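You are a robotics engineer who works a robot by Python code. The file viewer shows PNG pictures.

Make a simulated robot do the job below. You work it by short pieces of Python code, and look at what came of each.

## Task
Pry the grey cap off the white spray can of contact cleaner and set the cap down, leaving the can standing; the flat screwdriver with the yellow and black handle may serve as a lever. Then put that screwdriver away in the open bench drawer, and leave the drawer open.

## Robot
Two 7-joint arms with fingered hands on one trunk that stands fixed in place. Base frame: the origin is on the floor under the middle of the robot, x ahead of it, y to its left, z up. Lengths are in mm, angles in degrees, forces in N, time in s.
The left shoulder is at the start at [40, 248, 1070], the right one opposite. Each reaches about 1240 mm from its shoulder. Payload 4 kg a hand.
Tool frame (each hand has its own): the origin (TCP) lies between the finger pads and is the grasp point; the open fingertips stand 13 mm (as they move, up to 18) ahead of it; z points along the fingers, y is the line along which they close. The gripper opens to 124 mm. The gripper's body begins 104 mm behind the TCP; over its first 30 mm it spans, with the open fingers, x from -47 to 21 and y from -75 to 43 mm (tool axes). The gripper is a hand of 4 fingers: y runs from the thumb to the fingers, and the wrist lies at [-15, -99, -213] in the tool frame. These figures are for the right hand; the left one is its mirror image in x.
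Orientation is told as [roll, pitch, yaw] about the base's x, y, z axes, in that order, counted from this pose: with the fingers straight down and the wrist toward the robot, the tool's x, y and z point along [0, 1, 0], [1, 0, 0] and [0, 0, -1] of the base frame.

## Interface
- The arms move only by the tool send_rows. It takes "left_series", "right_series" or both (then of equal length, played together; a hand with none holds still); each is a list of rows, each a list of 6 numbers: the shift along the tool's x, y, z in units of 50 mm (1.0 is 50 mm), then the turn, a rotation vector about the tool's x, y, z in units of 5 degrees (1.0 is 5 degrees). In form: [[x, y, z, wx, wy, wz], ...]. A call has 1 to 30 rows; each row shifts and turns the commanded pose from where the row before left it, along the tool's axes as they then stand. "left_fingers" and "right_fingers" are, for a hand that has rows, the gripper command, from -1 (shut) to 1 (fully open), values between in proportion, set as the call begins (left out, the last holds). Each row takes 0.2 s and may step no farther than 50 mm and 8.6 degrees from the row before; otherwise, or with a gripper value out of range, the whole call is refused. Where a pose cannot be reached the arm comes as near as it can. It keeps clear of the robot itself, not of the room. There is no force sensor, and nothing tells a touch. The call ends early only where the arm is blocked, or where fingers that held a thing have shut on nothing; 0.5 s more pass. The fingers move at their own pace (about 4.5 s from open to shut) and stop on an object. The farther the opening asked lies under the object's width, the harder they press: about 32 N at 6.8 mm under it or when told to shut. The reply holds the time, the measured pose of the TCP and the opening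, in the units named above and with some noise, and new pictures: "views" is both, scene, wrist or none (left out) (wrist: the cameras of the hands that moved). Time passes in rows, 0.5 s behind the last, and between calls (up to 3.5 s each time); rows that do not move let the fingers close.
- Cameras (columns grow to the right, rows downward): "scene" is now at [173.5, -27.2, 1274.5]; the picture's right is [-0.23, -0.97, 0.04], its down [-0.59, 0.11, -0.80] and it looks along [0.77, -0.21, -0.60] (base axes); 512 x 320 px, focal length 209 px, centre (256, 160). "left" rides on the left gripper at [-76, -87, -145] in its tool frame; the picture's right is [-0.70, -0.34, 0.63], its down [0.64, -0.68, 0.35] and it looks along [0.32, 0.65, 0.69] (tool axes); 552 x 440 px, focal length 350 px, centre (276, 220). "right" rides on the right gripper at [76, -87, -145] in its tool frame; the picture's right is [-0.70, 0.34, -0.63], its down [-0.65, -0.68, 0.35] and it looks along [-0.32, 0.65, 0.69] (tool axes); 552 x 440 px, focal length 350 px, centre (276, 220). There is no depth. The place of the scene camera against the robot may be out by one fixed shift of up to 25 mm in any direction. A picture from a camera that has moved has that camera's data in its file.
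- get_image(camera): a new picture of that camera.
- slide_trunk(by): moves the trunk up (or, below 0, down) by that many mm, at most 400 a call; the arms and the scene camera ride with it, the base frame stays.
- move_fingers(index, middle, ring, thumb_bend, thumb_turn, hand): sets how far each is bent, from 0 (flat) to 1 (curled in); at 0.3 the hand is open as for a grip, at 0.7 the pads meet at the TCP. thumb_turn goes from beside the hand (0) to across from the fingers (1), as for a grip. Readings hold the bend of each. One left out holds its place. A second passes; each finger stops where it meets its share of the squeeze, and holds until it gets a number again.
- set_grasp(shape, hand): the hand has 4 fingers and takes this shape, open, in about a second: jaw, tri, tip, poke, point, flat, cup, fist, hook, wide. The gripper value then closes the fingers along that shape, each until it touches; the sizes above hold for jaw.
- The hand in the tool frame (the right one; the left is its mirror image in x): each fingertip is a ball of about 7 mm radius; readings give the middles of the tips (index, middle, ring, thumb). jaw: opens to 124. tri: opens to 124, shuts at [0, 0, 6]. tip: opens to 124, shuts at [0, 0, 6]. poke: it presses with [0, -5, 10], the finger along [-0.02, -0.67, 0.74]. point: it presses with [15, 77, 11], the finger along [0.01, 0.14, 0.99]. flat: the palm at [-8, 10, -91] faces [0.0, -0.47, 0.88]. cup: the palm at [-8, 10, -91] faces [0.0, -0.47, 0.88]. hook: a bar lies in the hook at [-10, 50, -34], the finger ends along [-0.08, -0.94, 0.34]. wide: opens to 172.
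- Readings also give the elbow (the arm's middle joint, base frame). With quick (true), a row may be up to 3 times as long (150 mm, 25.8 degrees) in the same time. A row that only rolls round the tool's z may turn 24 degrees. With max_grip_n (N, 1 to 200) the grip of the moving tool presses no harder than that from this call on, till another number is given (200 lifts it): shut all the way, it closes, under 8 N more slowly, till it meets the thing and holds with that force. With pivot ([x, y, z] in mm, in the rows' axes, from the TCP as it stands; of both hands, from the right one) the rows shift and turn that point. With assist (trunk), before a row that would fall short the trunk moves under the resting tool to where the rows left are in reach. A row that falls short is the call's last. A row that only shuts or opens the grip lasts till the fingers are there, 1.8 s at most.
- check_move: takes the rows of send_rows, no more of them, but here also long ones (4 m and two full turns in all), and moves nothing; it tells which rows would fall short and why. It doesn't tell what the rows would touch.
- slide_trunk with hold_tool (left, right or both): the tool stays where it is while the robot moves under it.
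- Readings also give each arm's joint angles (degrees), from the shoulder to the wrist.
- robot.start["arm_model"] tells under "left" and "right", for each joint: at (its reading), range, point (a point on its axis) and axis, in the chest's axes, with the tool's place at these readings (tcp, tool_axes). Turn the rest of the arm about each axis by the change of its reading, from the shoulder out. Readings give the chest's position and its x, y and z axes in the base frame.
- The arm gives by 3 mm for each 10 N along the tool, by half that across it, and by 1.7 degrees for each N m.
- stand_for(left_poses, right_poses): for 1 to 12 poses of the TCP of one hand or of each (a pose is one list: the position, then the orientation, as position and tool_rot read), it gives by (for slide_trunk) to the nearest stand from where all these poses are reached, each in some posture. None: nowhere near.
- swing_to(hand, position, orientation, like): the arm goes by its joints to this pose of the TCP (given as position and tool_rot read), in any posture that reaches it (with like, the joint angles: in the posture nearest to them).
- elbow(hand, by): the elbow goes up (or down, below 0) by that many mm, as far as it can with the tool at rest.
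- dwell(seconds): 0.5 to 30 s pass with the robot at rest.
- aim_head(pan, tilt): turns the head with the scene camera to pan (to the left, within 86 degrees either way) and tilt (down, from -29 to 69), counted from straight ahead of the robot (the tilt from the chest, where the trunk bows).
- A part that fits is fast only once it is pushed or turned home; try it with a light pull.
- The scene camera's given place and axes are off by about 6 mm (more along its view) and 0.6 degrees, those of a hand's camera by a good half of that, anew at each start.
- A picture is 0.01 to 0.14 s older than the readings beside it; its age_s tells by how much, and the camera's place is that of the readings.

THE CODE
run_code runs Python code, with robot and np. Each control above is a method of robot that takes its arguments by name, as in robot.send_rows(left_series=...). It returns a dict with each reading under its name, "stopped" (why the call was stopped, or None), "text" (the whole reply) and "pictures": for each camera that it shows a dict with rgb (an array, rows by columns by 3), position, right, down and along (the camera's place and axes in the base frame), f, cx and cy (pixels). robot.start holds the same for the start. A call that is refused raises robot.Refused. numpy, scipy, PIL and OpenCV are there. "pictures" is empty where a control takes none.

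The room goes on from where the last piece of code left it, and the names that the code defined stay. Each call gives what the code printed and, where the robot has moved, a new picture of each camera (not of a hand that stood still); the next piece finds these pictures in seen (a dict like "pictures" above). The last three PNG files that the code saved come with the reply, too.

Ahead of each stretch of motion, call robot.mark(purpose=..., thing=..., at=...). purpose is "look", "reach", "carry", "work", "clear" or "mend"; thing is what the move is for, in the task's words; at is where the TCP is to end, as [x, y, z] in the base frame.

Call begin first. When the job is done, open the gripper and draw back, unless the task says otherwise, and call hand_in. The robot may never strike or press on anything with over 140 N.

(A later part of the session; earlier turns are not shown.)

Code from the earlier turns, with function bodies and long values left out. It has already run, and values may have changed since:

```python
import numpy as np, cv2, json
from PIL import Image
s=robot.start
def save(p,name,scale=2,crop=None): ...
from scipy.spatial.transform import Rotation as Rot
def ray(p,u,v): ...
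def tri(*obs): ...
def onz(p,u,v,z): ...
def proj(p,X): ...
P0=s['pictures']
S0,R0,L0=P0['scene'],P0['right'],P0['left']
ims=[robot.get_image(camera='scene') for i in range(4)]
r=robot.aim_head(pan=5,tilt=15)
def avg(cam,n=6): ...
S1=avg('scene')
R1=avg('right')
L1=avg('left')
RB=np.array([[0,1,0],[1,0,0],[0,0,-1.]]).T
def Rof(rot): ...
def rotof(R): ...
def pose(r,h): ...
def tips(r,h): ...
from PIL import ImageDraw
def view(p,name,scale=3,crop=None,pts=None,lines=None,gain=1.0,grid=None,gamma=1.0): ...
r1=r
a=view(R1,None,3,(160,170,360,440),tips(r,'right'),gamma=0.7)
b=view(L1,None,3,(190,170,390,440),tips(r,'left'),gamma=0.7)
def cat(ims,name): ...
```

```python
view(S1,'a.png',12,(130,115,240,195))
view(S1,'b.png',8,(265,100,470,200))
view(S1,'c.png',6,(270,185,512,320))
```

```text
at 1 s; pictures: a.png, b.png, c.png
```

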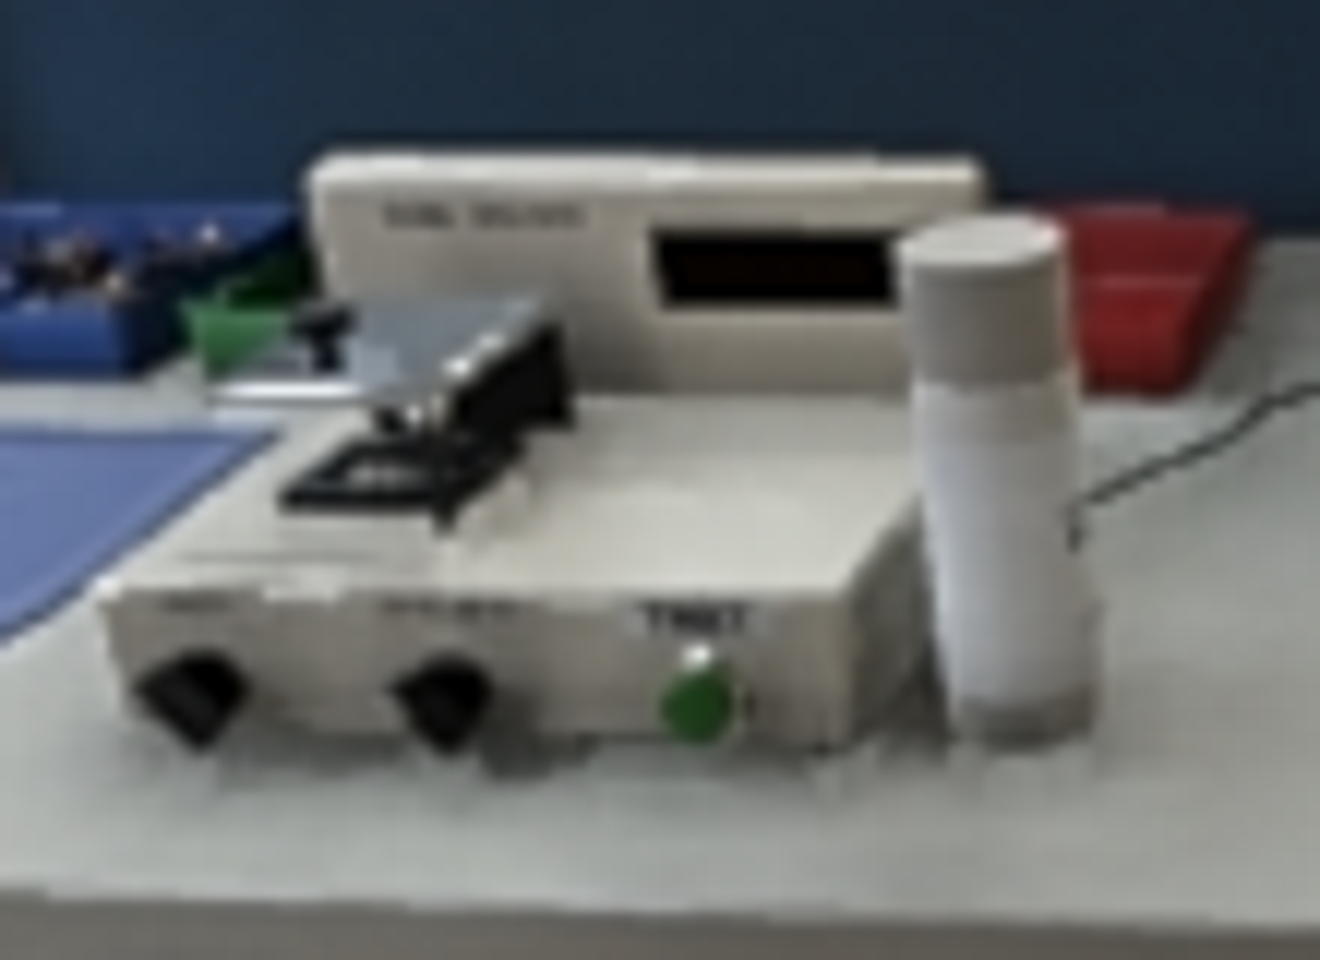

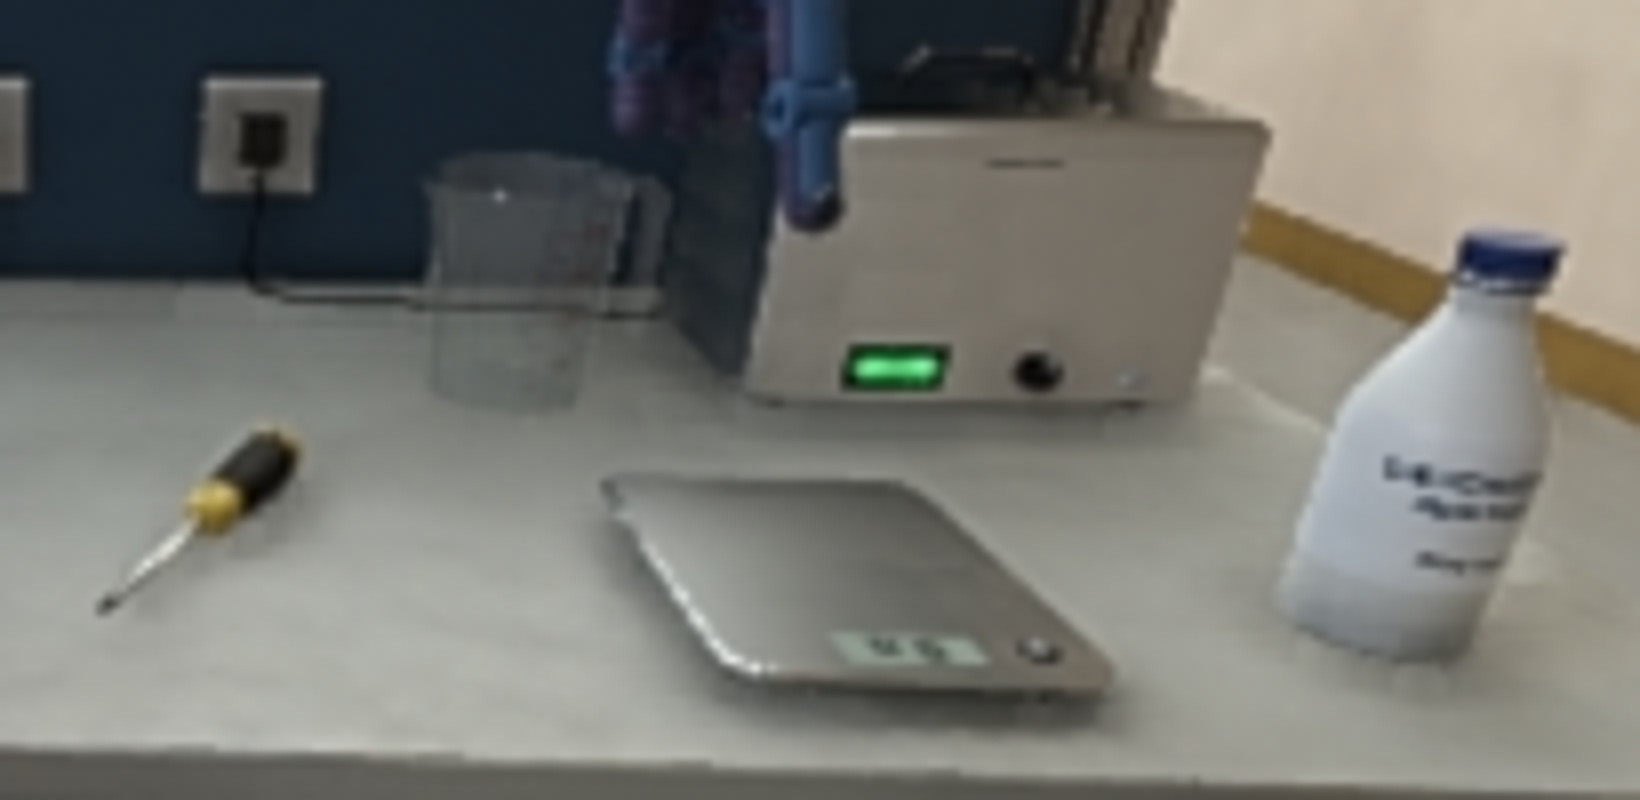

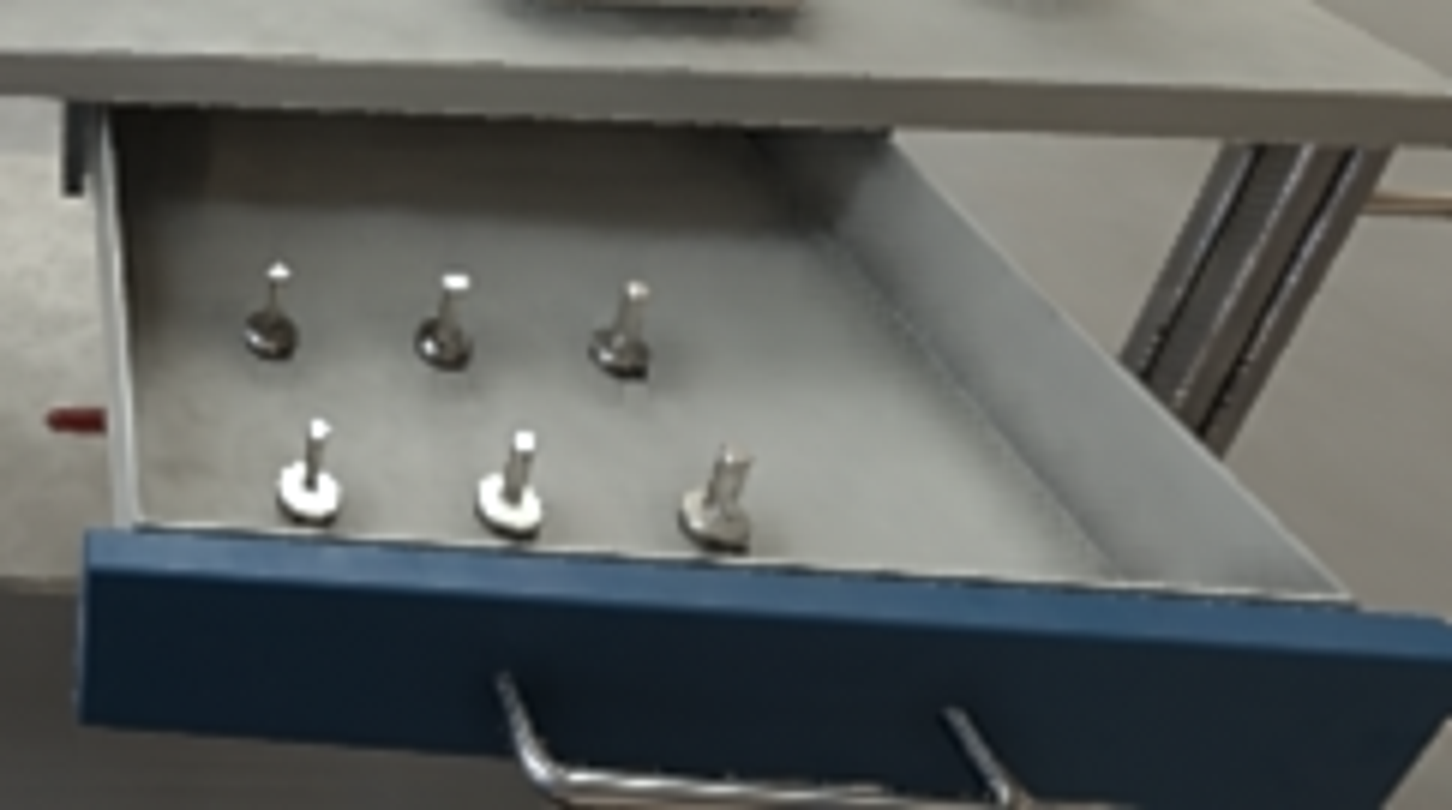

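```python
from scipy.optimize import least_squares
for p in (S0,S1):p['cam']='scene'
for p in (R0,R1):p['cam']='right'
for p in (L0,L1):p['cam']='left'
CAL=np.zeros(21)
IDX={'scene':3,'right':9,'left':15}
def cor(p,c=None):
    if c is None:c=CAL
    i=IDX[p['cam']];M=np.stack([p['right'],p['down'],p['along']],1)
    q=dict(p);q['position']=p['position']+M@c[i:i+3]+(c[:3] if p['cam']=='scene' else 0)
    M2=M@Rot.from_rotvec(np.radians(c[i+3:i+6])).as_matrix()
    q['right'],q['down'],q['along']=M2.T
    return q
OBS=[]
def ob(p,what,u,v,sc=1,org=(0,0),sig=0.6): OBS.append((p,what,org[0]+u/sc,org[1]+v/sc,sig))
tl,tr=tips(r1,'left'),tips(r1,'right')
for X,(u,v) in zip(tl,[(548,505),(486,508),(421,486),(219,582)]): ob(S1,X,u,v,14,(135,65),0.8)
for X,(u,v) in zip(tr,[(196,486),(287,486),(381,458),(513,637)]): ob(S1,X,u,v,14,(330,80),0.8)
for X,(u,v) in zip(tr[:3],[(371,108),(423,158),(487,194)]): ob(R1,X,u,v,3,(160,170),1.5)
for X,(u,v) in zip(tl[:3],[(227,114),(176,165),(111,200)]): ob(L1,X,u,v,3,(190,170),1.5)
o=(130,115)
ob(S1,'cantop',980,239,12,o);ob(S0,'cantop',333,203,10,(80,60));ob(L0,'cantop',436,303,7,(400,120))
ob(S1,'green',697,710,12,o);ob(S0,'green',128,708,10,(80,60));ob(L0,'green',1122,764,2.5,sig=1.5)
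ob(S1,'d1',650,232,12,o);ob(S0,'d1',226,244,3);ob(L0,'d1',707,513,2.5)
ob(S1,'d2',663,305,12,o);ob(L0,'d2',742,536,2.5)
ob(S1,'tc',840,590,12,o);ob(S0,'tc',255,580,10,(80,60));ob(L0,'tc',452,990,7,(400,120))
ob(S1,'knob',320,320,12,o);ob(L0,'knob',699,773,2.5)
ob(S1,'red',1256,214,12,o,1);ob(L0,'red',781,147,2.5,sig=1.5)
o=(265,100)
ob(S1,'tip',99,612,8,o);ob(S0,'tip',609,369,3);ob(R0,'tip',100,340,8,(65,85))
ob(S1,'hf',201,518,8,o,1);ob(R0,'hf',742,277,8,(65,85))
ob(S1,'sock',316,193,8,o);ob(S0,'sock',680,200,3);ob(R0,'sock',803,96,2.5)
ob(S1,'sock2',322,77,8,o);ob(S0,'sock2',679,150,3);ob(R0,'sock2',872,27,2.5)
ob(S1,'zero',882,645,8,o);ob(R0,'zero',674,774,2.5)
ob(S1,'bcap',1512,243,8,o,1);ob(S0,'bcap',1057,198,3,sig=1);ob(R0,'bcap',1192,876,2.5,sig=2)
o=(270,185)
for n,a,b,c in [('p1',(271,333),(733,533),(60,845)),('p2',(443,342),(807,524),(219,936)),('p3',(620,352),(878,514),(360,1019))]:
    ob(S1,n,*a,6,o);ob(S0,n,*b,3);ob(R0,n,*c,2.5)
PRI=np.array([14]*3+[4,4,6]+[.45]*3+([2.5,2.5,3.5]+[.3]*3)*2)
def bundle(show=True):
    global CAL,PT
    names=sorted({o[1] for o in OBS if isinstance(o[1],str)})
    X0=[tri(*[(cor(o[0]),o[2],o[3]) for o in OBS if isinstance(o[1],str) and o[1]==n])[0] for n in names]
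    def res(x):
        c=x[:21];P=x[21:].reshape(-1,3);out=[c/PRI];cache={}
        for p,w,u,v,sg in OBS:
            if id(p) not in cache:cache[id(p)]=cor(p,c)
            X=P[names.index(w)] if isinstance(w,str) else w
            out.append((proj(cache[id(p)],X)[0]-[u,v])/sg)
        return np.concatenate(out)
    f=least_squares(res,np.concatenate([CAL,np.ravel(X0)]),loss='soft_l1',f_scale=2)
    CAL=f.x[:21];PT=dict(zip(names,f.x[21:].reshape(-1,3)))
    sd=np.sqrt(np.diag(np.linalg.inv(f.jac.T@f.jac)))
    if show:
        print(CAL.reshape(-1,3));print('rms',np.sqrt(np.mean(f.fun**2)),'max',np.abs(f.fun).max())
        for i,n in enumerate(names):print(n,PT[n],sd[21+3*i:24+3*i])
    return f
f=bundle()
```

```text
[[-13.15   7.22  -5.74]
 [  0.01   2.43  -9.14]
 [ -0.13  -0.18   0.19]
 [  0.07  -2.59  -0.72]
 [  0.13  -0.03   0.08]
 [  2.2   -1.12  -2.62]
 [  0.09   0.11  -0.06]]
rms 0.35428373916535427 max 1.5231525452395902
bcap [ 920.9  -599.36 1087.4 ] [7.68 8.37 4.06]
cantop [ 903.6   253.06 1067.17] [2.4  1.45 2.21]
d1 [1047.09  425.76 1027.94] [4.15 2.2  3.3 ]
d2 [1045.45  425.81  997.46] [5.03 2.57 4.76]
green [859.21 349.3  923.07] [3.03 2.02 3.  ]
hf [996.16 -54.94 907.66] [8.74 1.83 8.62]
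knob [ 926.01  488.72 1031.27] [3.13 2.77 3.77]
p1 [ 695.74 -121.85  778.21] [3.07 1.54 4.65]
p2 [ 696.34 -212.1   776.98] [3.06 1.92 4.69]
p3 [ 695.83 -303.19  777.34] [3.09 2.5  4.78]
red [1372.02  260.21  937.37] [18.27  3.45 10.44]
sock [1495.74 -169.05  963.12] [29.3   4.35 10.36]
sock2 [1467.38 -166.17 1057.83] [31.46  4.28  8.51]
tc [876.69 304.78 957.48] [2.61 1.55 2.74]
tip [901.17   1.33 899.95] [4.32 1.44 4.15]
zero [ 859.61 -348.91  916.29] [3.97 3.34 4.71]
at 1 s; pictures: none, as the robot has not moved
```

```python
def circ(c,r,n=60,ax=None):
    t=np.linspace(0,2*np.pi,n+1)
    if ax is None: return np.array(c)+r*np.stack([np.cos(t),np.sin(t),0*t],1)
    ax=np.array(ax,float)/np.linalg.norm(ax);a=np.cross(ax,[0.3,0.5,0.81]);a/=np.linalg.norm(a);b=np.cross(ax,a)
    return np.array(c)+r*(np.outer(np.cos(t),a)+np.outer(np.sin(t),b))
def dcirc(p,c,r,uv):
    q=proj(p,circ(c,r,360));out=[]
    for w in uv:
        out.append(cv2.pointPolygonTest((q*1).astype(np.float32),(float(w[0]),float(w[1])),True))
    return np.array(out)
Lc,Sc,Rc,S0c=cor(L0),cor(S1),cor(R0),cor(S0)
U=lambda l,sc,o:np.array(l)/sc+o
top=U([(199,345),(235,230),(330,143),(475,108),(600,148),(668,260),(630,370),(520,463),(380,497),(260,460)],7,(400,120))
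capb=U([(400,610),(480,623),(580,603),(670,545),(725,465)],7,(400,120))
bot=U([(600,888),(690,912),(790,890),(860,828),(883,760)],7,(400,120))
topS=U([(897,246),(1063,232),(980,214),(975,264)],12,(130,115))
capbS=U([(940,384),(990,387),(1040,381)],12,(130,115))
botS=U([(965,742),(1020,752),(1085,738)],12,(130,115))
botS0=U([(445,712),(490,718),(560,695),(581,665)],10,(80,60))
def res(x):
    cx,cy,zt,zc,zb,r,rb=x
    return np.concatenate([dcirc(Lc,[cx,cy,zt],r,top),dcirc(Lc,[cx,cy,zc],r,capb),dcirc(Lc,[cx,cy,zb],rb,bot),dcirc(Sc,[cx,cy,zt],r,topS),dcirc(Sc,[cx,cy,zc],r,capbS),dcirc(Sc,[cx,cy,zb],rb,botS),dcirc(S0c,[cx,cy,zb],rb,botS0)])
f=least_squares(res,[903.6,253,1067,1022,900,24,25.],diff_step=1e-4);print(f.x,f.fun)
cx,cy,zt,zc,zb,rc,rb=f.x
ls=[circ([cx,cy,zt],rc),circ([cx,cy,zc],rc),circ([cx,cy,zb],rb)]
cat([view(cor(L1),None,6,(400,120,552,280),lines=ls,gain=1.3),view(Sc,None,14,(195,120,235,185),lines=ls)],'a.png')
view(cor(L1),'b.png',9,(415,125,540,260),gain=1.35)
zT=900
print('edge',[onz(Sc,*U((u,v),3,(0,0)),zT) for u,v in [(160,560),(600,572),(1000,585),(1500,603)]], onz(Rc,0,455/2.5,zT),onz(Rc,630/2.5,920/2.5,zT),onz(Lc,1380/2.5,868/2.5,zT))
o=(270,185)
for z in (860,870):print('drawer',z,[onz(Sc,*U(w,6,o),z) for w in [(107,108),(135,525),(1350,603),(890,135),(90,535),(88,570)]])
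print('floor',[onz(Sc,*U(w,6,o),772) for w in [(1120,570),(830,240),(308,493),(510,503),(717,516)]])
print('sd',[onz(Rc,*U(w,8,(65,85)),z) for w,z in [((100,340),903),((742,277),910),((1222,230),914)]])
```

```text
[ 905.16  253.96 1067.63 1027.52  899.45   25.23   25.58] [ 0.24 -0.21 -0.72  0.01  1.04  0.06  0.06 -0.17 -0.38 -0.09 -0.11 -0.1   0.03  0.2  -0.15  0.9   0.35  0.03 -0.19 -0.82 -0.05 -0.25 -0.38  0.06  0.14  0.09
 -0.16 -0.11 -0.07 -0.26  0.15 -0.19  0.1   0.15]
edge [array([774.31, 843.84, 900.  ]), array([780.19, 278.04, 900.  ]), array([ 780.68, -184.03,  900.  ]), array([ 777.87, -694.5 ,  900.  ])] [787.46   2.61 900.  ] [ 781.13 -367.74  900.  ] [782.18 299.03 900.  ]
drawer 860 [array([781.86, -33.75, 860.  ]), array([507.89, -30.3 , 860.  ]), array([ 508.3 , -461.04,  860.  ]), array([ 783.67, -466.79,  860.  ]), array([502.29, -12.77, 860.  ]), array([487.65, -11.45, 860.  ])]
drawer 870 [array([767.69, -32.58, 870.  ]), array([499.99, -29.2 , 870.  ]), array([ 500.39, -450.08,  870.  ]), array([ 769.46, -455.7 ,  870.  ]), array([494.52, -12.08, 870.  ]), array([480.22, -10.78, 870.  ])]
floor [array([ 586.89, -472.22,  772.  ]), array([ 799.56, -466.86,  772.  ]), array([ 600.59, -123.22,  772.  ]), array([ 602.  , -216.59,  772.  ]), array([ 601.9 , -309.41,  772.  ])]
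sd [array([899.12,   0.55, 903.  ]), array([993.96, -55.31, 910.  ]), array([1092.49, -111.33,  914.  ])]
at 1 s; pictures: a.png, b.png
```

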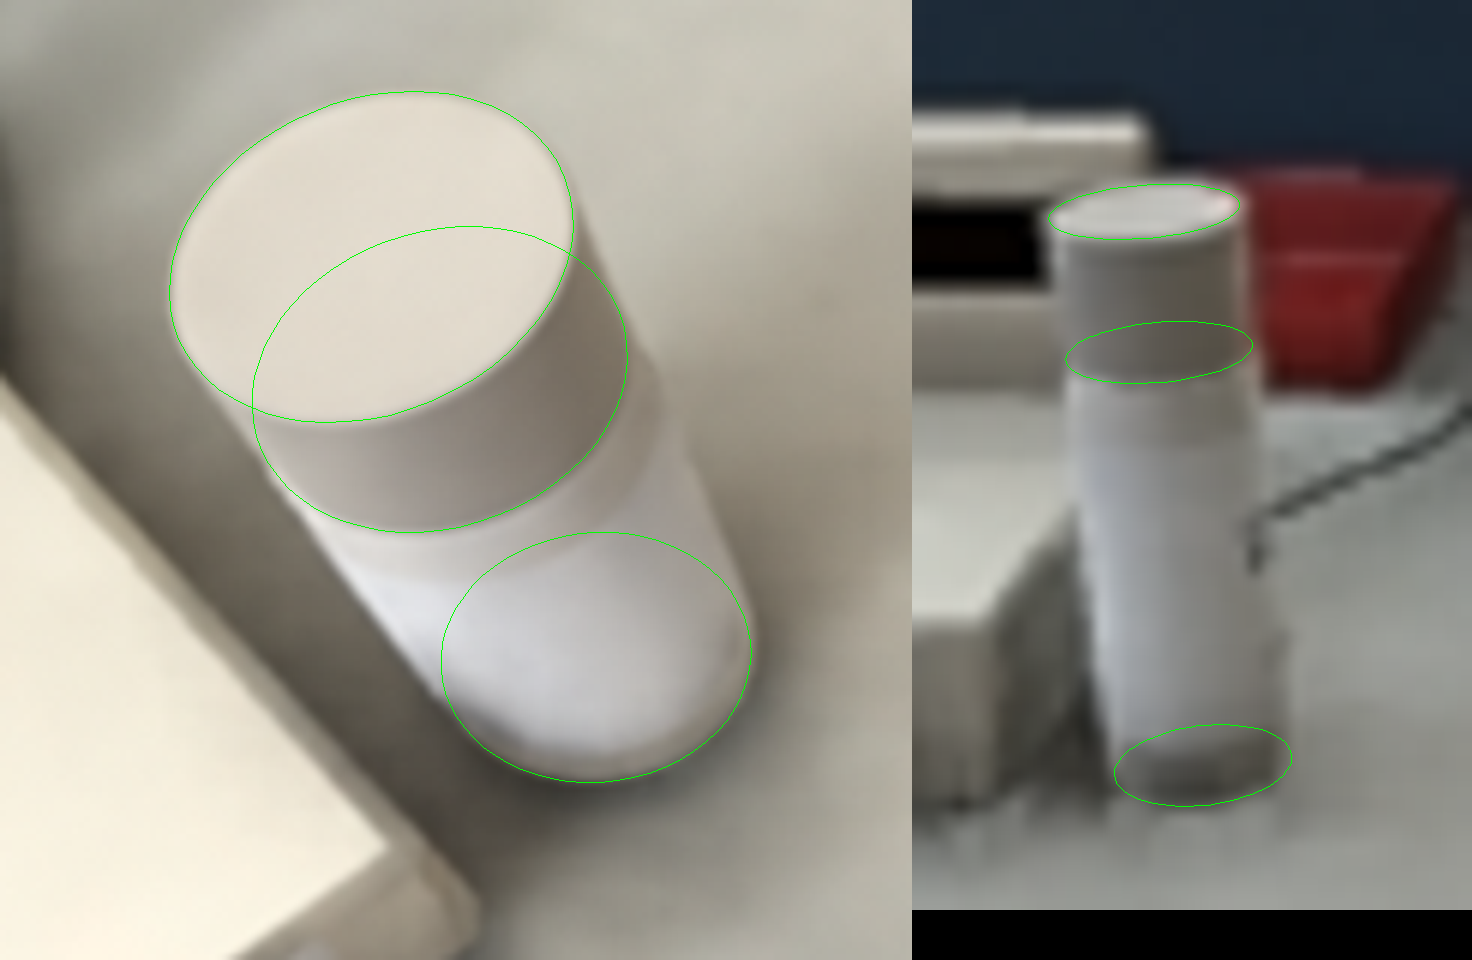

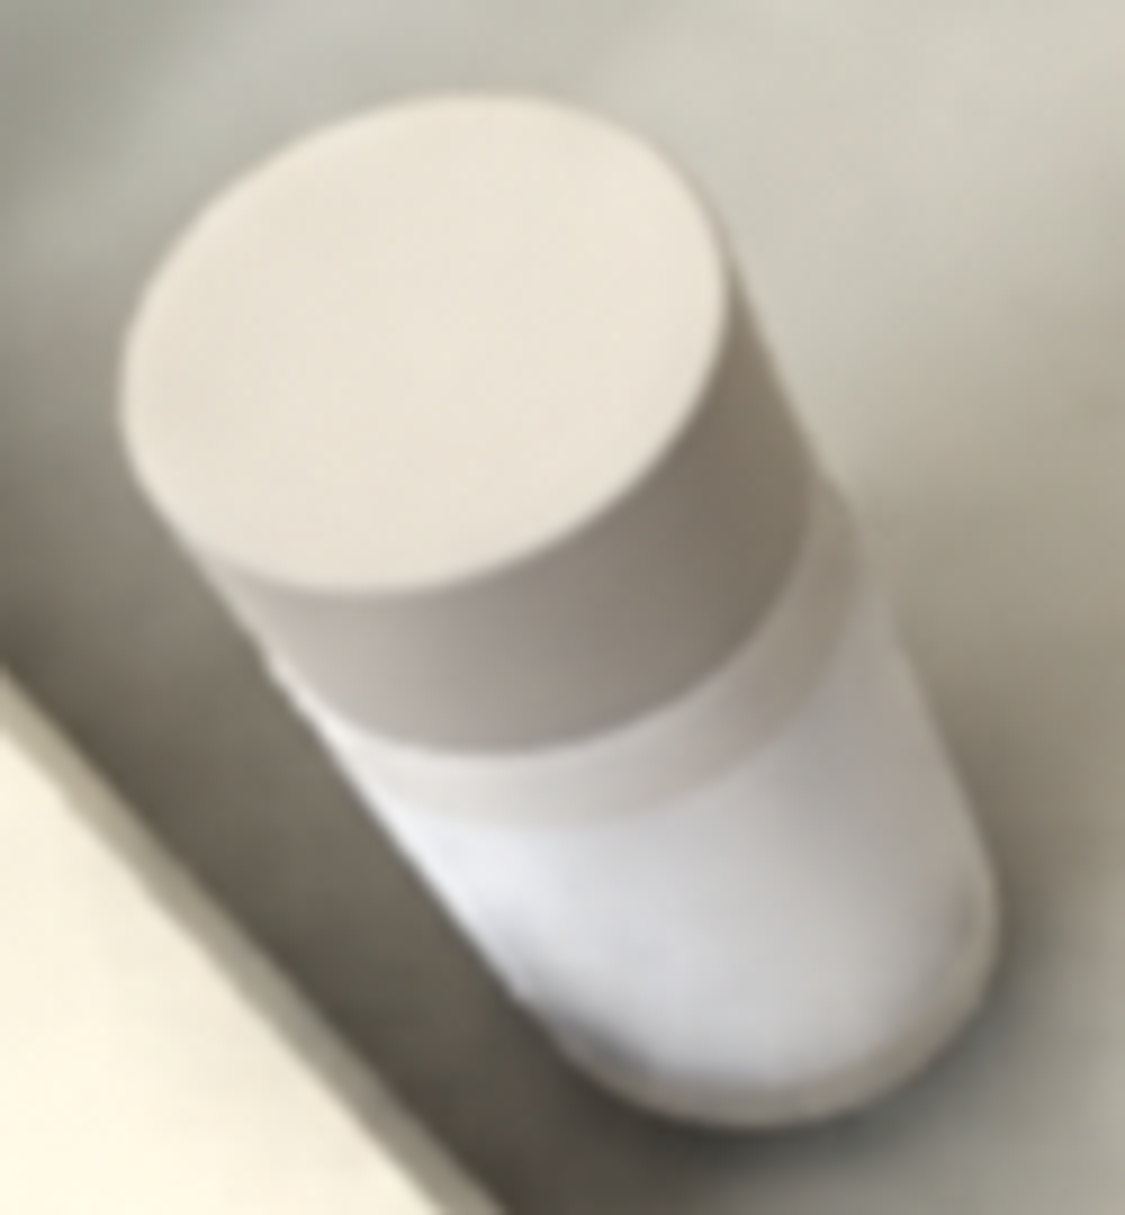

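```python
from scipy.spatial.transform import Slerp
CAN=np.array([904.5,253.7])
o_,d_=ray(Sc,*U((860,396),12,(130,115)));print('tester back top',o_+d_*(1044-o_[0])/d_[0])
CMD={h:pose(r1,h) for h in ('left','right')}
LAST=r1
def rows_from(start,poses):
    p,R=start;rows=[]
    for q,Q in poses:
        rows.append([float(x) for x in np.concatenate([R.T@(q-p)/50,np.degrees(Rot.from_matrix(R.T@Q).as_rotvec())/5])]);p,R=q,Q
    return rows
def path(start,end,ctrl=(),n=None,v=28,w=6.0,rs=(0,1),ease=True):
    # Bezier in position, slerp in orientation over the part rs of the way
    from math import comb
    P=[start[0]]+[np.array(c,float) for c in ctrl]+[np.array(end[0],float)];k=len(P)-1
    tt=np.linspace(0,1,400);B=sum(np.outer(comb(k,i)*tt**i*(1-tt)**(k-i),P[i]) for i in range(k+1))
    L=np.r_[0,np.cumsum(np.linalg.norm(np.diff(B,axis=0),axis=1))]+tt*1e-6
    rv=Rot.from_matrix(start[1].T@end[1]).as_rotvec();ang=np.degrees(np.linalg.norm(rv))
    if n is None:n=int(max(2,np.ceil(L[-1]/v),np.ceil(ang/w/(rs[1]-rs[0]))))
    out=[]
    for i in range(1,n+1):
        t=i/n
        if ease:t=0.45*t+0.55*(3*t*t-2*t**3)
        p=np.array([np.interp(t*L[-1],L,B[:,j]) for j in range(3)])
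        a=np.clip((t-rs[0])/(rs[1]-rs[0]),0,1)
        out.append((p,start[1]@Rot.from_rotvec(rv*a).as_matrix()))
    return out
def check(**kw):
    return robot.check_move(**{h+'_series':rows_from(CMD[h],ps) for h,ps in kw.items()})['text']
def go(left=None,right=None,**kw):
    global LAST
    d={h:list(ps) for h,ps in (('left',left),('right',right)) if ps}
    n=max(len(p) for p in d.values())
    for h in d:d[h]+= [d[h][-1]]*(n-len(d[h]))
    r=robot.send_rows(**{h+'_series':rows_from(CMD[h],ps) for h,ps in d.items()},**kw)
    LAST=r
    for h in d:
        CMD[h]=d[h][-1]
    rep(r,list(d))
    if r['stopped']:print(r['text'])
    return r
def rep(r,hs=('left','right')):
    for h in hs:
        p,R=pose(r,h)
        print(h,'t',r['clock'],'pos',p,'rot',r[h+'_tool_rot'],'err',p-CMD[h][0],np.degrees(Rot.from_matrix(R@CMD[h][1].T).as_rotvec()),'w',r[h+'_gripper_width'],'stopped',r['stopped'])
        print('   bend',r[h+'_bend'],'tips',r[h+'_fingertips'],'\n   q',r[h+'_joint angles'],'elbow',r[h+'_elbow'],'chest',r['chest position'])
def side(psi,tilt,hand):
    a,t=np.radians([psi,tilt]);z=np.array([np.cos(a)*np.cos(t),np.sin(a)*np.cos(t),-np.sin(t)]);y=np.array([-np.sin(a),np.cos(a),0])*(1 if hand=='left' else -1)
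    return np.stack([np.cross(y,z),y,z],1)
RL=side(-30,10,'left');hz=np.array([np.cos(np.radians(-30)),np.sin(np.radians(-30)),0])
GL=np.r_[CAN,997]-4*hz
PL=GL-65*hz+[0,0,6]
pl=path(CMD['left'],(PL,RL),ctrl=[(790,325,1040)],rs=(0,0.85))
print(len(pl),rotof(RL),PL);print(check(left=pl+[(GL,RL)]))
print(check(right=[(np.array([1045,-85,1000.]),Rof([0,0,60])),(np.array([1045,-85,918.]),Rof([0,0,60])),(np.array([905,60,1030.]),Rof([0,0,0])),(np.array([905,60,1030.]),Rof([0,-35,0]))]))
```

```text
tester back top [1044.    351.72  962.18]
19 [-80.   0.  60.] [ 844.74  288.2  1003.  ]
every row is in reach
left fingertips at the last pose, as now bent (base frame): [[940.0, 313.0, 1006.0], [937.0, 314.0, 990.0], [931.0, 319.0, 974.0], [866.0, 196.0, 999.0]]
every row is in reach
right fingertips at the last pose, as now bent (base frame): [[963.0, 68.0, 1068.0], [963.0, 51.0, 1068.0], [961.0, 34.0, 1072.0], [848.0, 59.0, 992.0]]
at 1 s; pictures: scene
```

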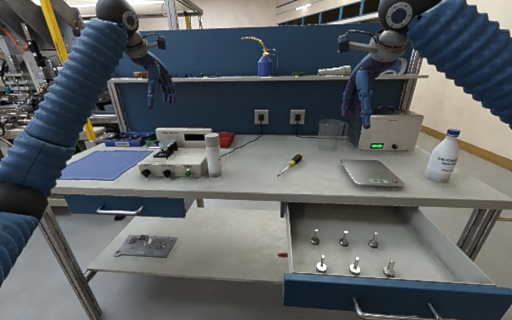

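```python
GL=np.r_[CAN,1000]-4*hz
PL=GL-65*hz+[0,0,5]
pl=path(CMD['left'],(PL,RL),ctrl=[(790,325,1040)],rs=(0,0.85))
robot.mark(purpose='reach',thing='white spray can of contact cleaner',at=[float(x) for x in GL])
r=go(left=pl,left_fingers=0.65)
def snap(cam,n=6):
    q=avg(cam,n);q['cam']=cam;return q
L2=snap('left');S2=snap('scene');r2=r
view(cor(L2),'a.png',2.5,lines=ls,pts=tips(r,'left'),gain=1.2)
view(cor(S2),'b.png',3,pts=tips(r,'left'))
```

```text
left t 6.0 pos [ 843.2  288.8 1007.4] rot [-80.0, -0.2, 59.9] err [-1.54  0.6   2.4 ] [ 0.17 -0.1  -0.1 ] w 96.8 stopped None
   bend [0.37, 0.37, 0.37, 0.37, 0.98] tips [[-7.8, 58.1, 5.1], [9.9, 58.0, 4.8], [25.2, 59.5, 0.8], [0.6, -61.2, 4.6]] 
   q [38.7, 22.6, -7.9, 119.4, 0.6, -67.3, 107.2] elbow [314.6, 443.4, 671.6] chest [5.2, -1.1, 1073.9]
at 6 s; pictures: scene, left, a.png, b.png
```

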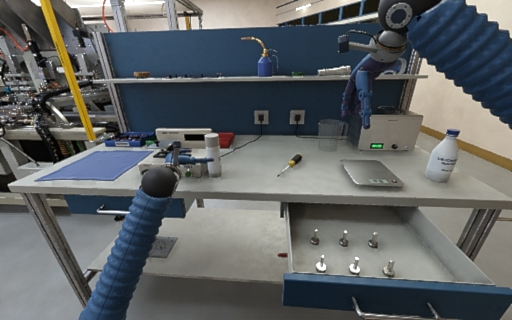

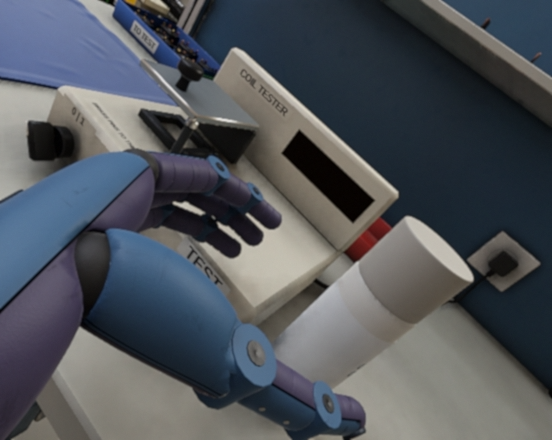

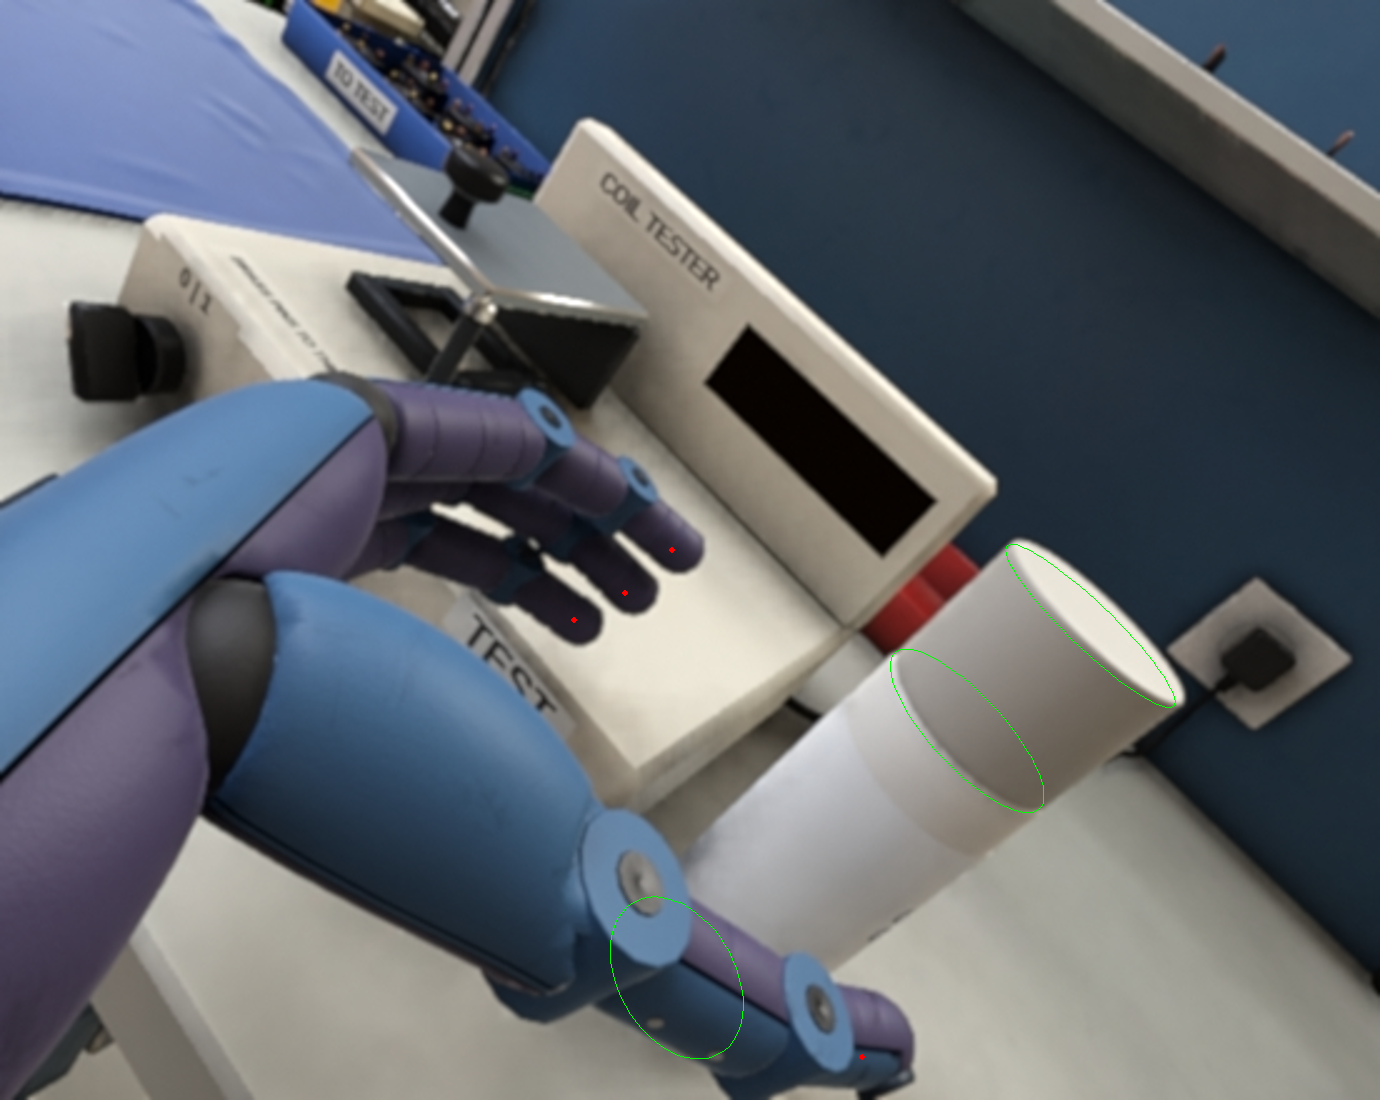

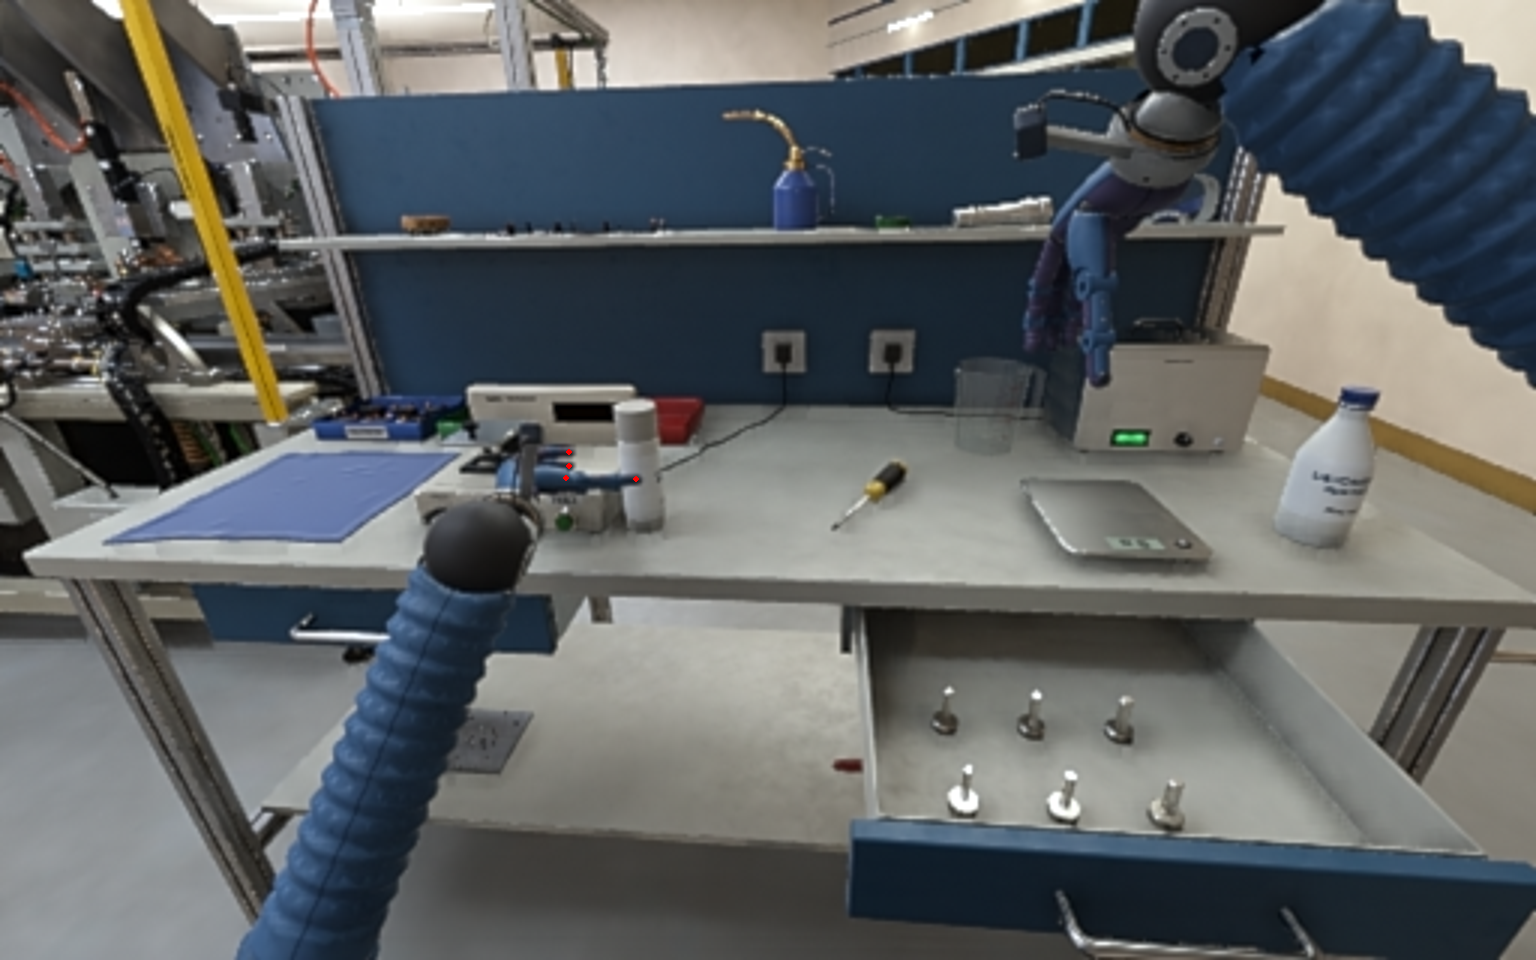

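```python
def rect(p,center,half=(40,40),ppm=12,up=(0,0,1),name=None,gain=1.0,gamma=1.0,stretch=False):
    # virtual camera looking at center, upright
    c=np.array(center,float);a=c-p['position'];D=np.linalg.norm(a);a/=D
    rt=np.cross(a,up);rt/=np.linalg.norm(rt);dn=np.cross(a,rt)
    W,H=int(2*half[0]*ppm),int(2*half[1]*ppm)
    q={'position':p['position'],'right':rt,'down':dn,'along':a,'f':D*ppm,'cx':W/2,'cy':H/2}
    uu,vv=np.meshgrid(np.arange(W)+.5,np.arange(H)+.5)
    X=c+((uu-W/2)/ppm)[...,None]*rt+((vv-H/2)/ppm)[...,None]*dn
    m=proj(p,X.reshape(-1,3)).reshape(H,W,2).astype(np.float32)-0.5
    im=cv2.remap(np.asarray(p['rgb'],np.float32),m[...,0],m[...,1],cv2.INTER_CUBIC)
    if stretch:
        lo,hi=np.percentile(im,[1,99.5]);im=(im-lo)/(hi-lo)*255
    q['rgb']=np.clip(im,0,255)
    if name:view(q,name,1,gain=gain,gamma=gamma)
    return q
L2=snap('left',16)
print(L2['position'])
V2=rect(cor(L2),[905,254,1035],(45,45),12,name='a.png',stretch=True)
Ls=dict(cor(L2));g=cv2.GaussianBlur(L2['rgb'],(0,0),1.2);Ls['rgb']=np.clip(L2['rgb']+2.0*(L2['rgb']-g),0,255)
rect(Ls,[905,254,1025],(35,18),20,name='b.png',stretch=True);
```

```text
[ 686.1  278.1 1109.5]
at 6 s; pictures: a.png, b.png
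```

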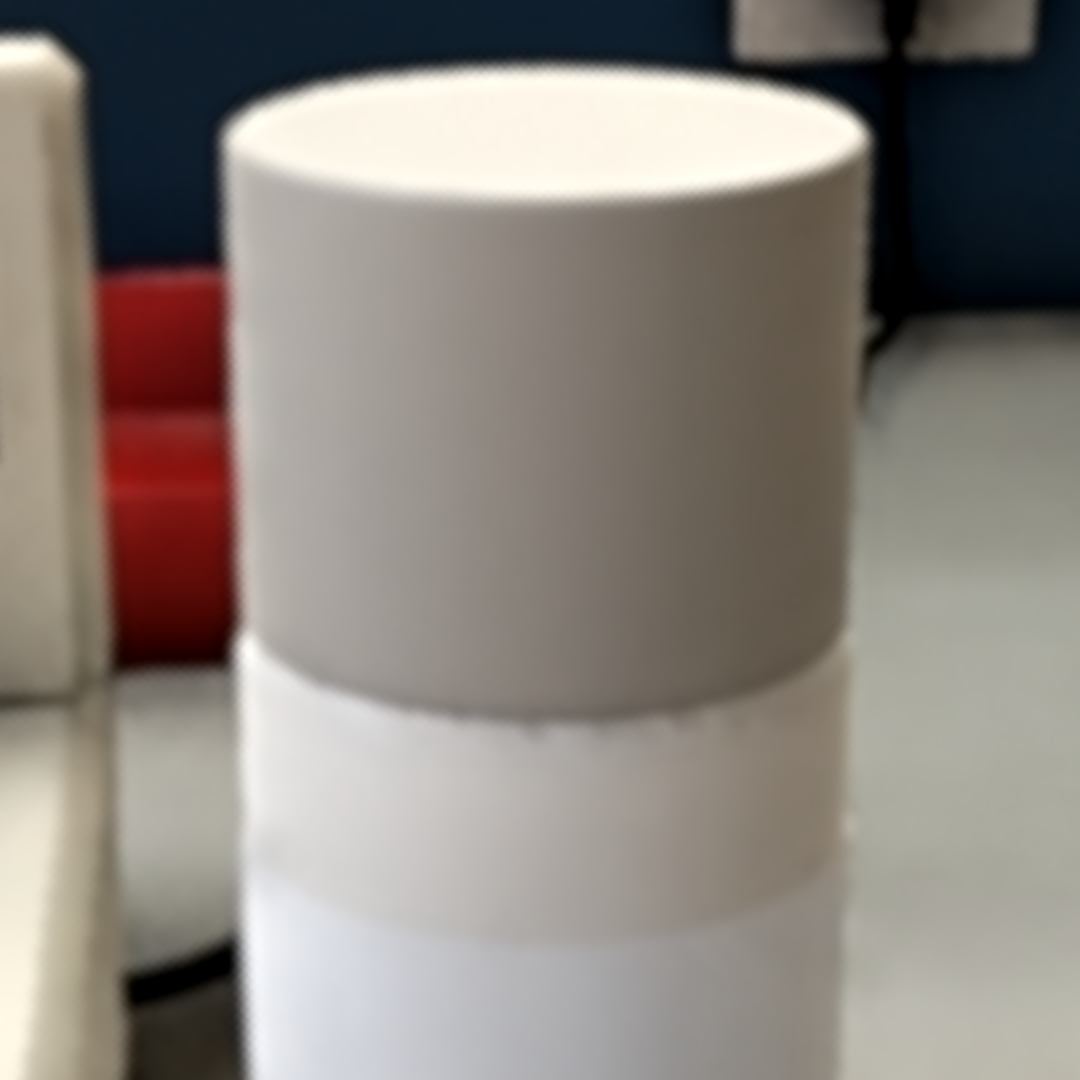

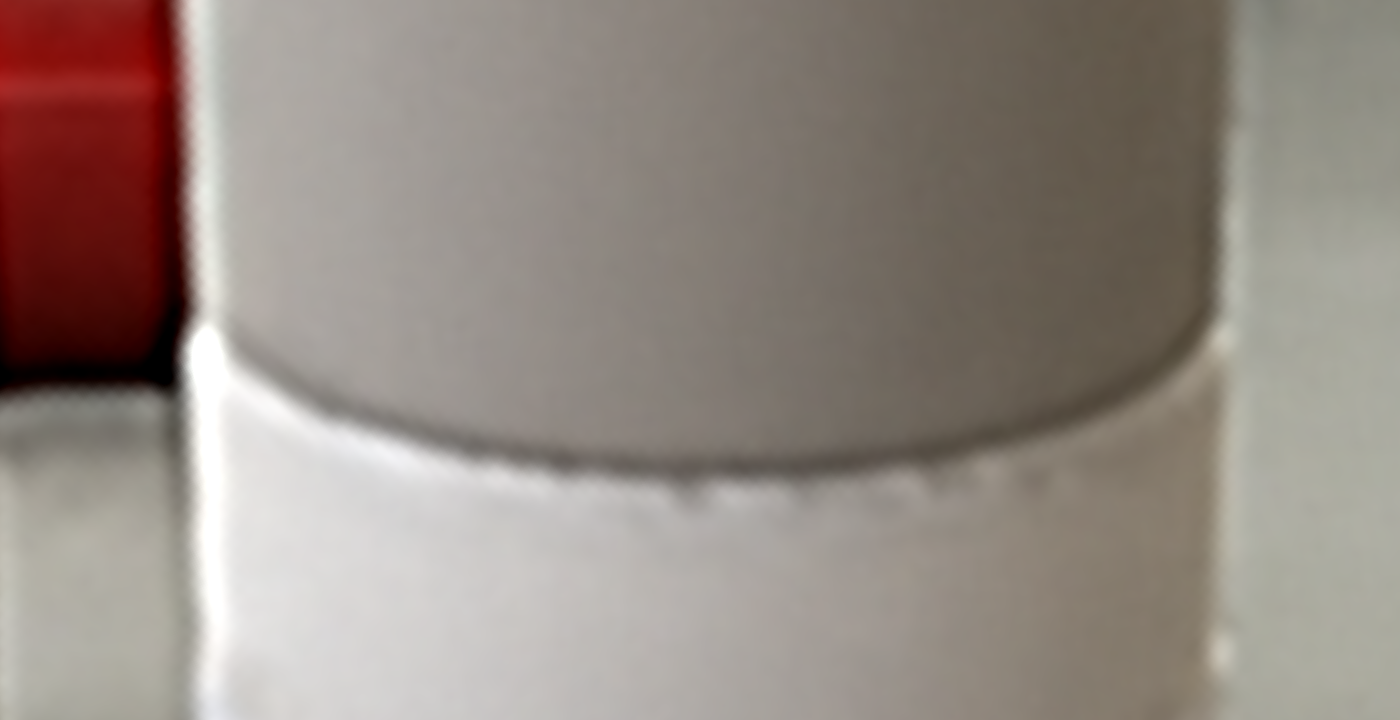

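```python
def back(V,p,u,v):
    o,d=ray(V,u,v);return proj(p,o+200*d)[0]
ob(L2,'cantop',*back(V2,cor(L2),547,126))
ob(L2,'d1',749,324,2.5);ob(L2,'d2',705,382,2.5);ob(L2,'d3',937,502,2.5);ob(L2,'d4',884,557,2.5)
ob(L0,'d3',871,361,2.5);ob(L0,'d4',902,391,2.5)
ob(L2,'tc',636,768,2.5)
for n,a,b,c in [('s1',(1256,575),(763,330),(504,151)),('s2',(1354,659),(805,330),(555,150)),('s3',(1255,730),(805,372),(561,201)),('s4',(1167,651),(764,372),(513,202))]:
    ob(L2,n,*a,2.5);ob(S1,n,*b,3);ob(S0,n,*c,3)
f=bundle()
Lc,Sc,Rc,S0c,L2c=cor(L0),cor(S1),cor(R0),cor(S0),cor(L2)
```

```text
[[-10.29   6.8   -8.14]
 [  0.77   3.56 -11.77]
 [  0.16  -0.31   0.2 ]
 [  0.15  -1.94  -2.04]
 [  0.31  -0.08   0.09]
 [  1.84  -1.15  -2.49]
 [  0.07   0.1   -0.08]]
rms 0.3840819909578692 max 1.9616133310270352
bcap [ 919.43 -595.77 1089.29] [7.62 8.1  3.84]
cantop [ 902.35  253.93 1069.95] [2.11 1.14 1.34]
d1 [1042.28  424.3  1033.16] [2.87 1.8  1.73]
d2 [1043.25  425.11 1000.37] [3.05 1.89 1.98]
d3 [1042.11  312.52 1032.85] [2.83 1.35 1.63]
d4 [1042.86  312.28 1000.64] [3.02 1.37 1.82]
green [858.75 349.29 925.65] [2.84 1.81 2.72]
hf [993.19 -53.69 911.59] [8.49 1.74 8.18]
knob [ 924.72  487.68 1033.81] [2.92 2.56 3.55]
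p1 [ 694.98 -120.64  781.95] [3.14 1.45 4.24]
p2 [ 695.78 -210.37  780.63] [3.14 1.76 4.28]
p3 [ 695.47 -300.92  780.9 ] [3.19 2.28 4.4 ]
red [1364.56  261.06  942.74] [17.32  3.14  9.95]
s1 [1456.47  144.51 1064.49] [13.8   2.17  2.63]
s2 [1456.45   58.35 1064.73] [12.68  2.62  2.6 ]
s3 [1449.95   59.93  980.99] [12.91  2.69  3.49]
s4 [1443.61  144.12  981.47] [13.94  2.17  3.62]
sock [1478.67 -165.25  971.96] [26.24  3.68  8.38]
sock2 [1449.09 -162.53 1065.34] [28.08  3.6   6.78]
tc [875.85 304.54 961.43] [2.41 1.13 1.79]
tip [898.67   2.05 903.86] [4.15 1.37 3.63]
zero [ 858.47 -346.57  918.81] [3.97 3.11 4.44]
at 6 s; pictures: none, as the robot has not moved
```

```python
V2=rect(L2c,[903,254,1035],(45,45),12)
def edge_profile(V,rows,u0,u1):
    out=[]
    g=V['rgb'].mean(2)
    for v in rows:
        pr=np.linalg.norm(np.gradient(V['rgb'][v-6:v+6,u0:u1].mean(0),axis=0),axis=1);out.append((u0+int(np.argmax(pr))+.5,v))
    return out
el=edge_profile(V2,[170,220,260],190,280);er=edge_profile(V2,[170,220,260],830,910);print(el,er)
C0=np.array([902.5,254])
for u,v in el+er:
    o,d=ray(V2,u,v);n=np.array([-d[1],d[0]]);n/=np.linalg.norm(n);print(round(n@(o[:2]-C0),2),end=' ')
ls=[circ([*C0,1070],26),circ([*C0,1030],26),circ([*C0,903],26)]
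cat([view(V2,None,0.8,lines=ls),view(cor(L1),None,5,(400,120,552,280),lines=ls,gain=1.3)],'a.png')
RR=Rof([0,0,60])
GR=np.r_[C0,1058]+RR[:,0]*4
PR=GR+[0,0,55]
pr=path(CMD['right'],(PR,RR),ctrl=[(890,200,1200)],v=32)
print(len(pr),check(right=pr+[(GR,RR)]))
```

```text
[(218.5, 170), (219.5, 220), (221.5, 260)] [(861.5, 170), (859.5, 220), (859.5, 260)]
25.41 25.49 25.45 -25.31 -25.31 -25.43 16 every row is in reach
right fingertips at the last pose, as now bent (base frame): [[925.0, 319.0, 1055.0], [940.0, 311.0, 1055.0], [955.0, 303.0, 1060.0], [863.0, 196.0, 1059.0]]
at 6 s; pictures: scene, a.png
```

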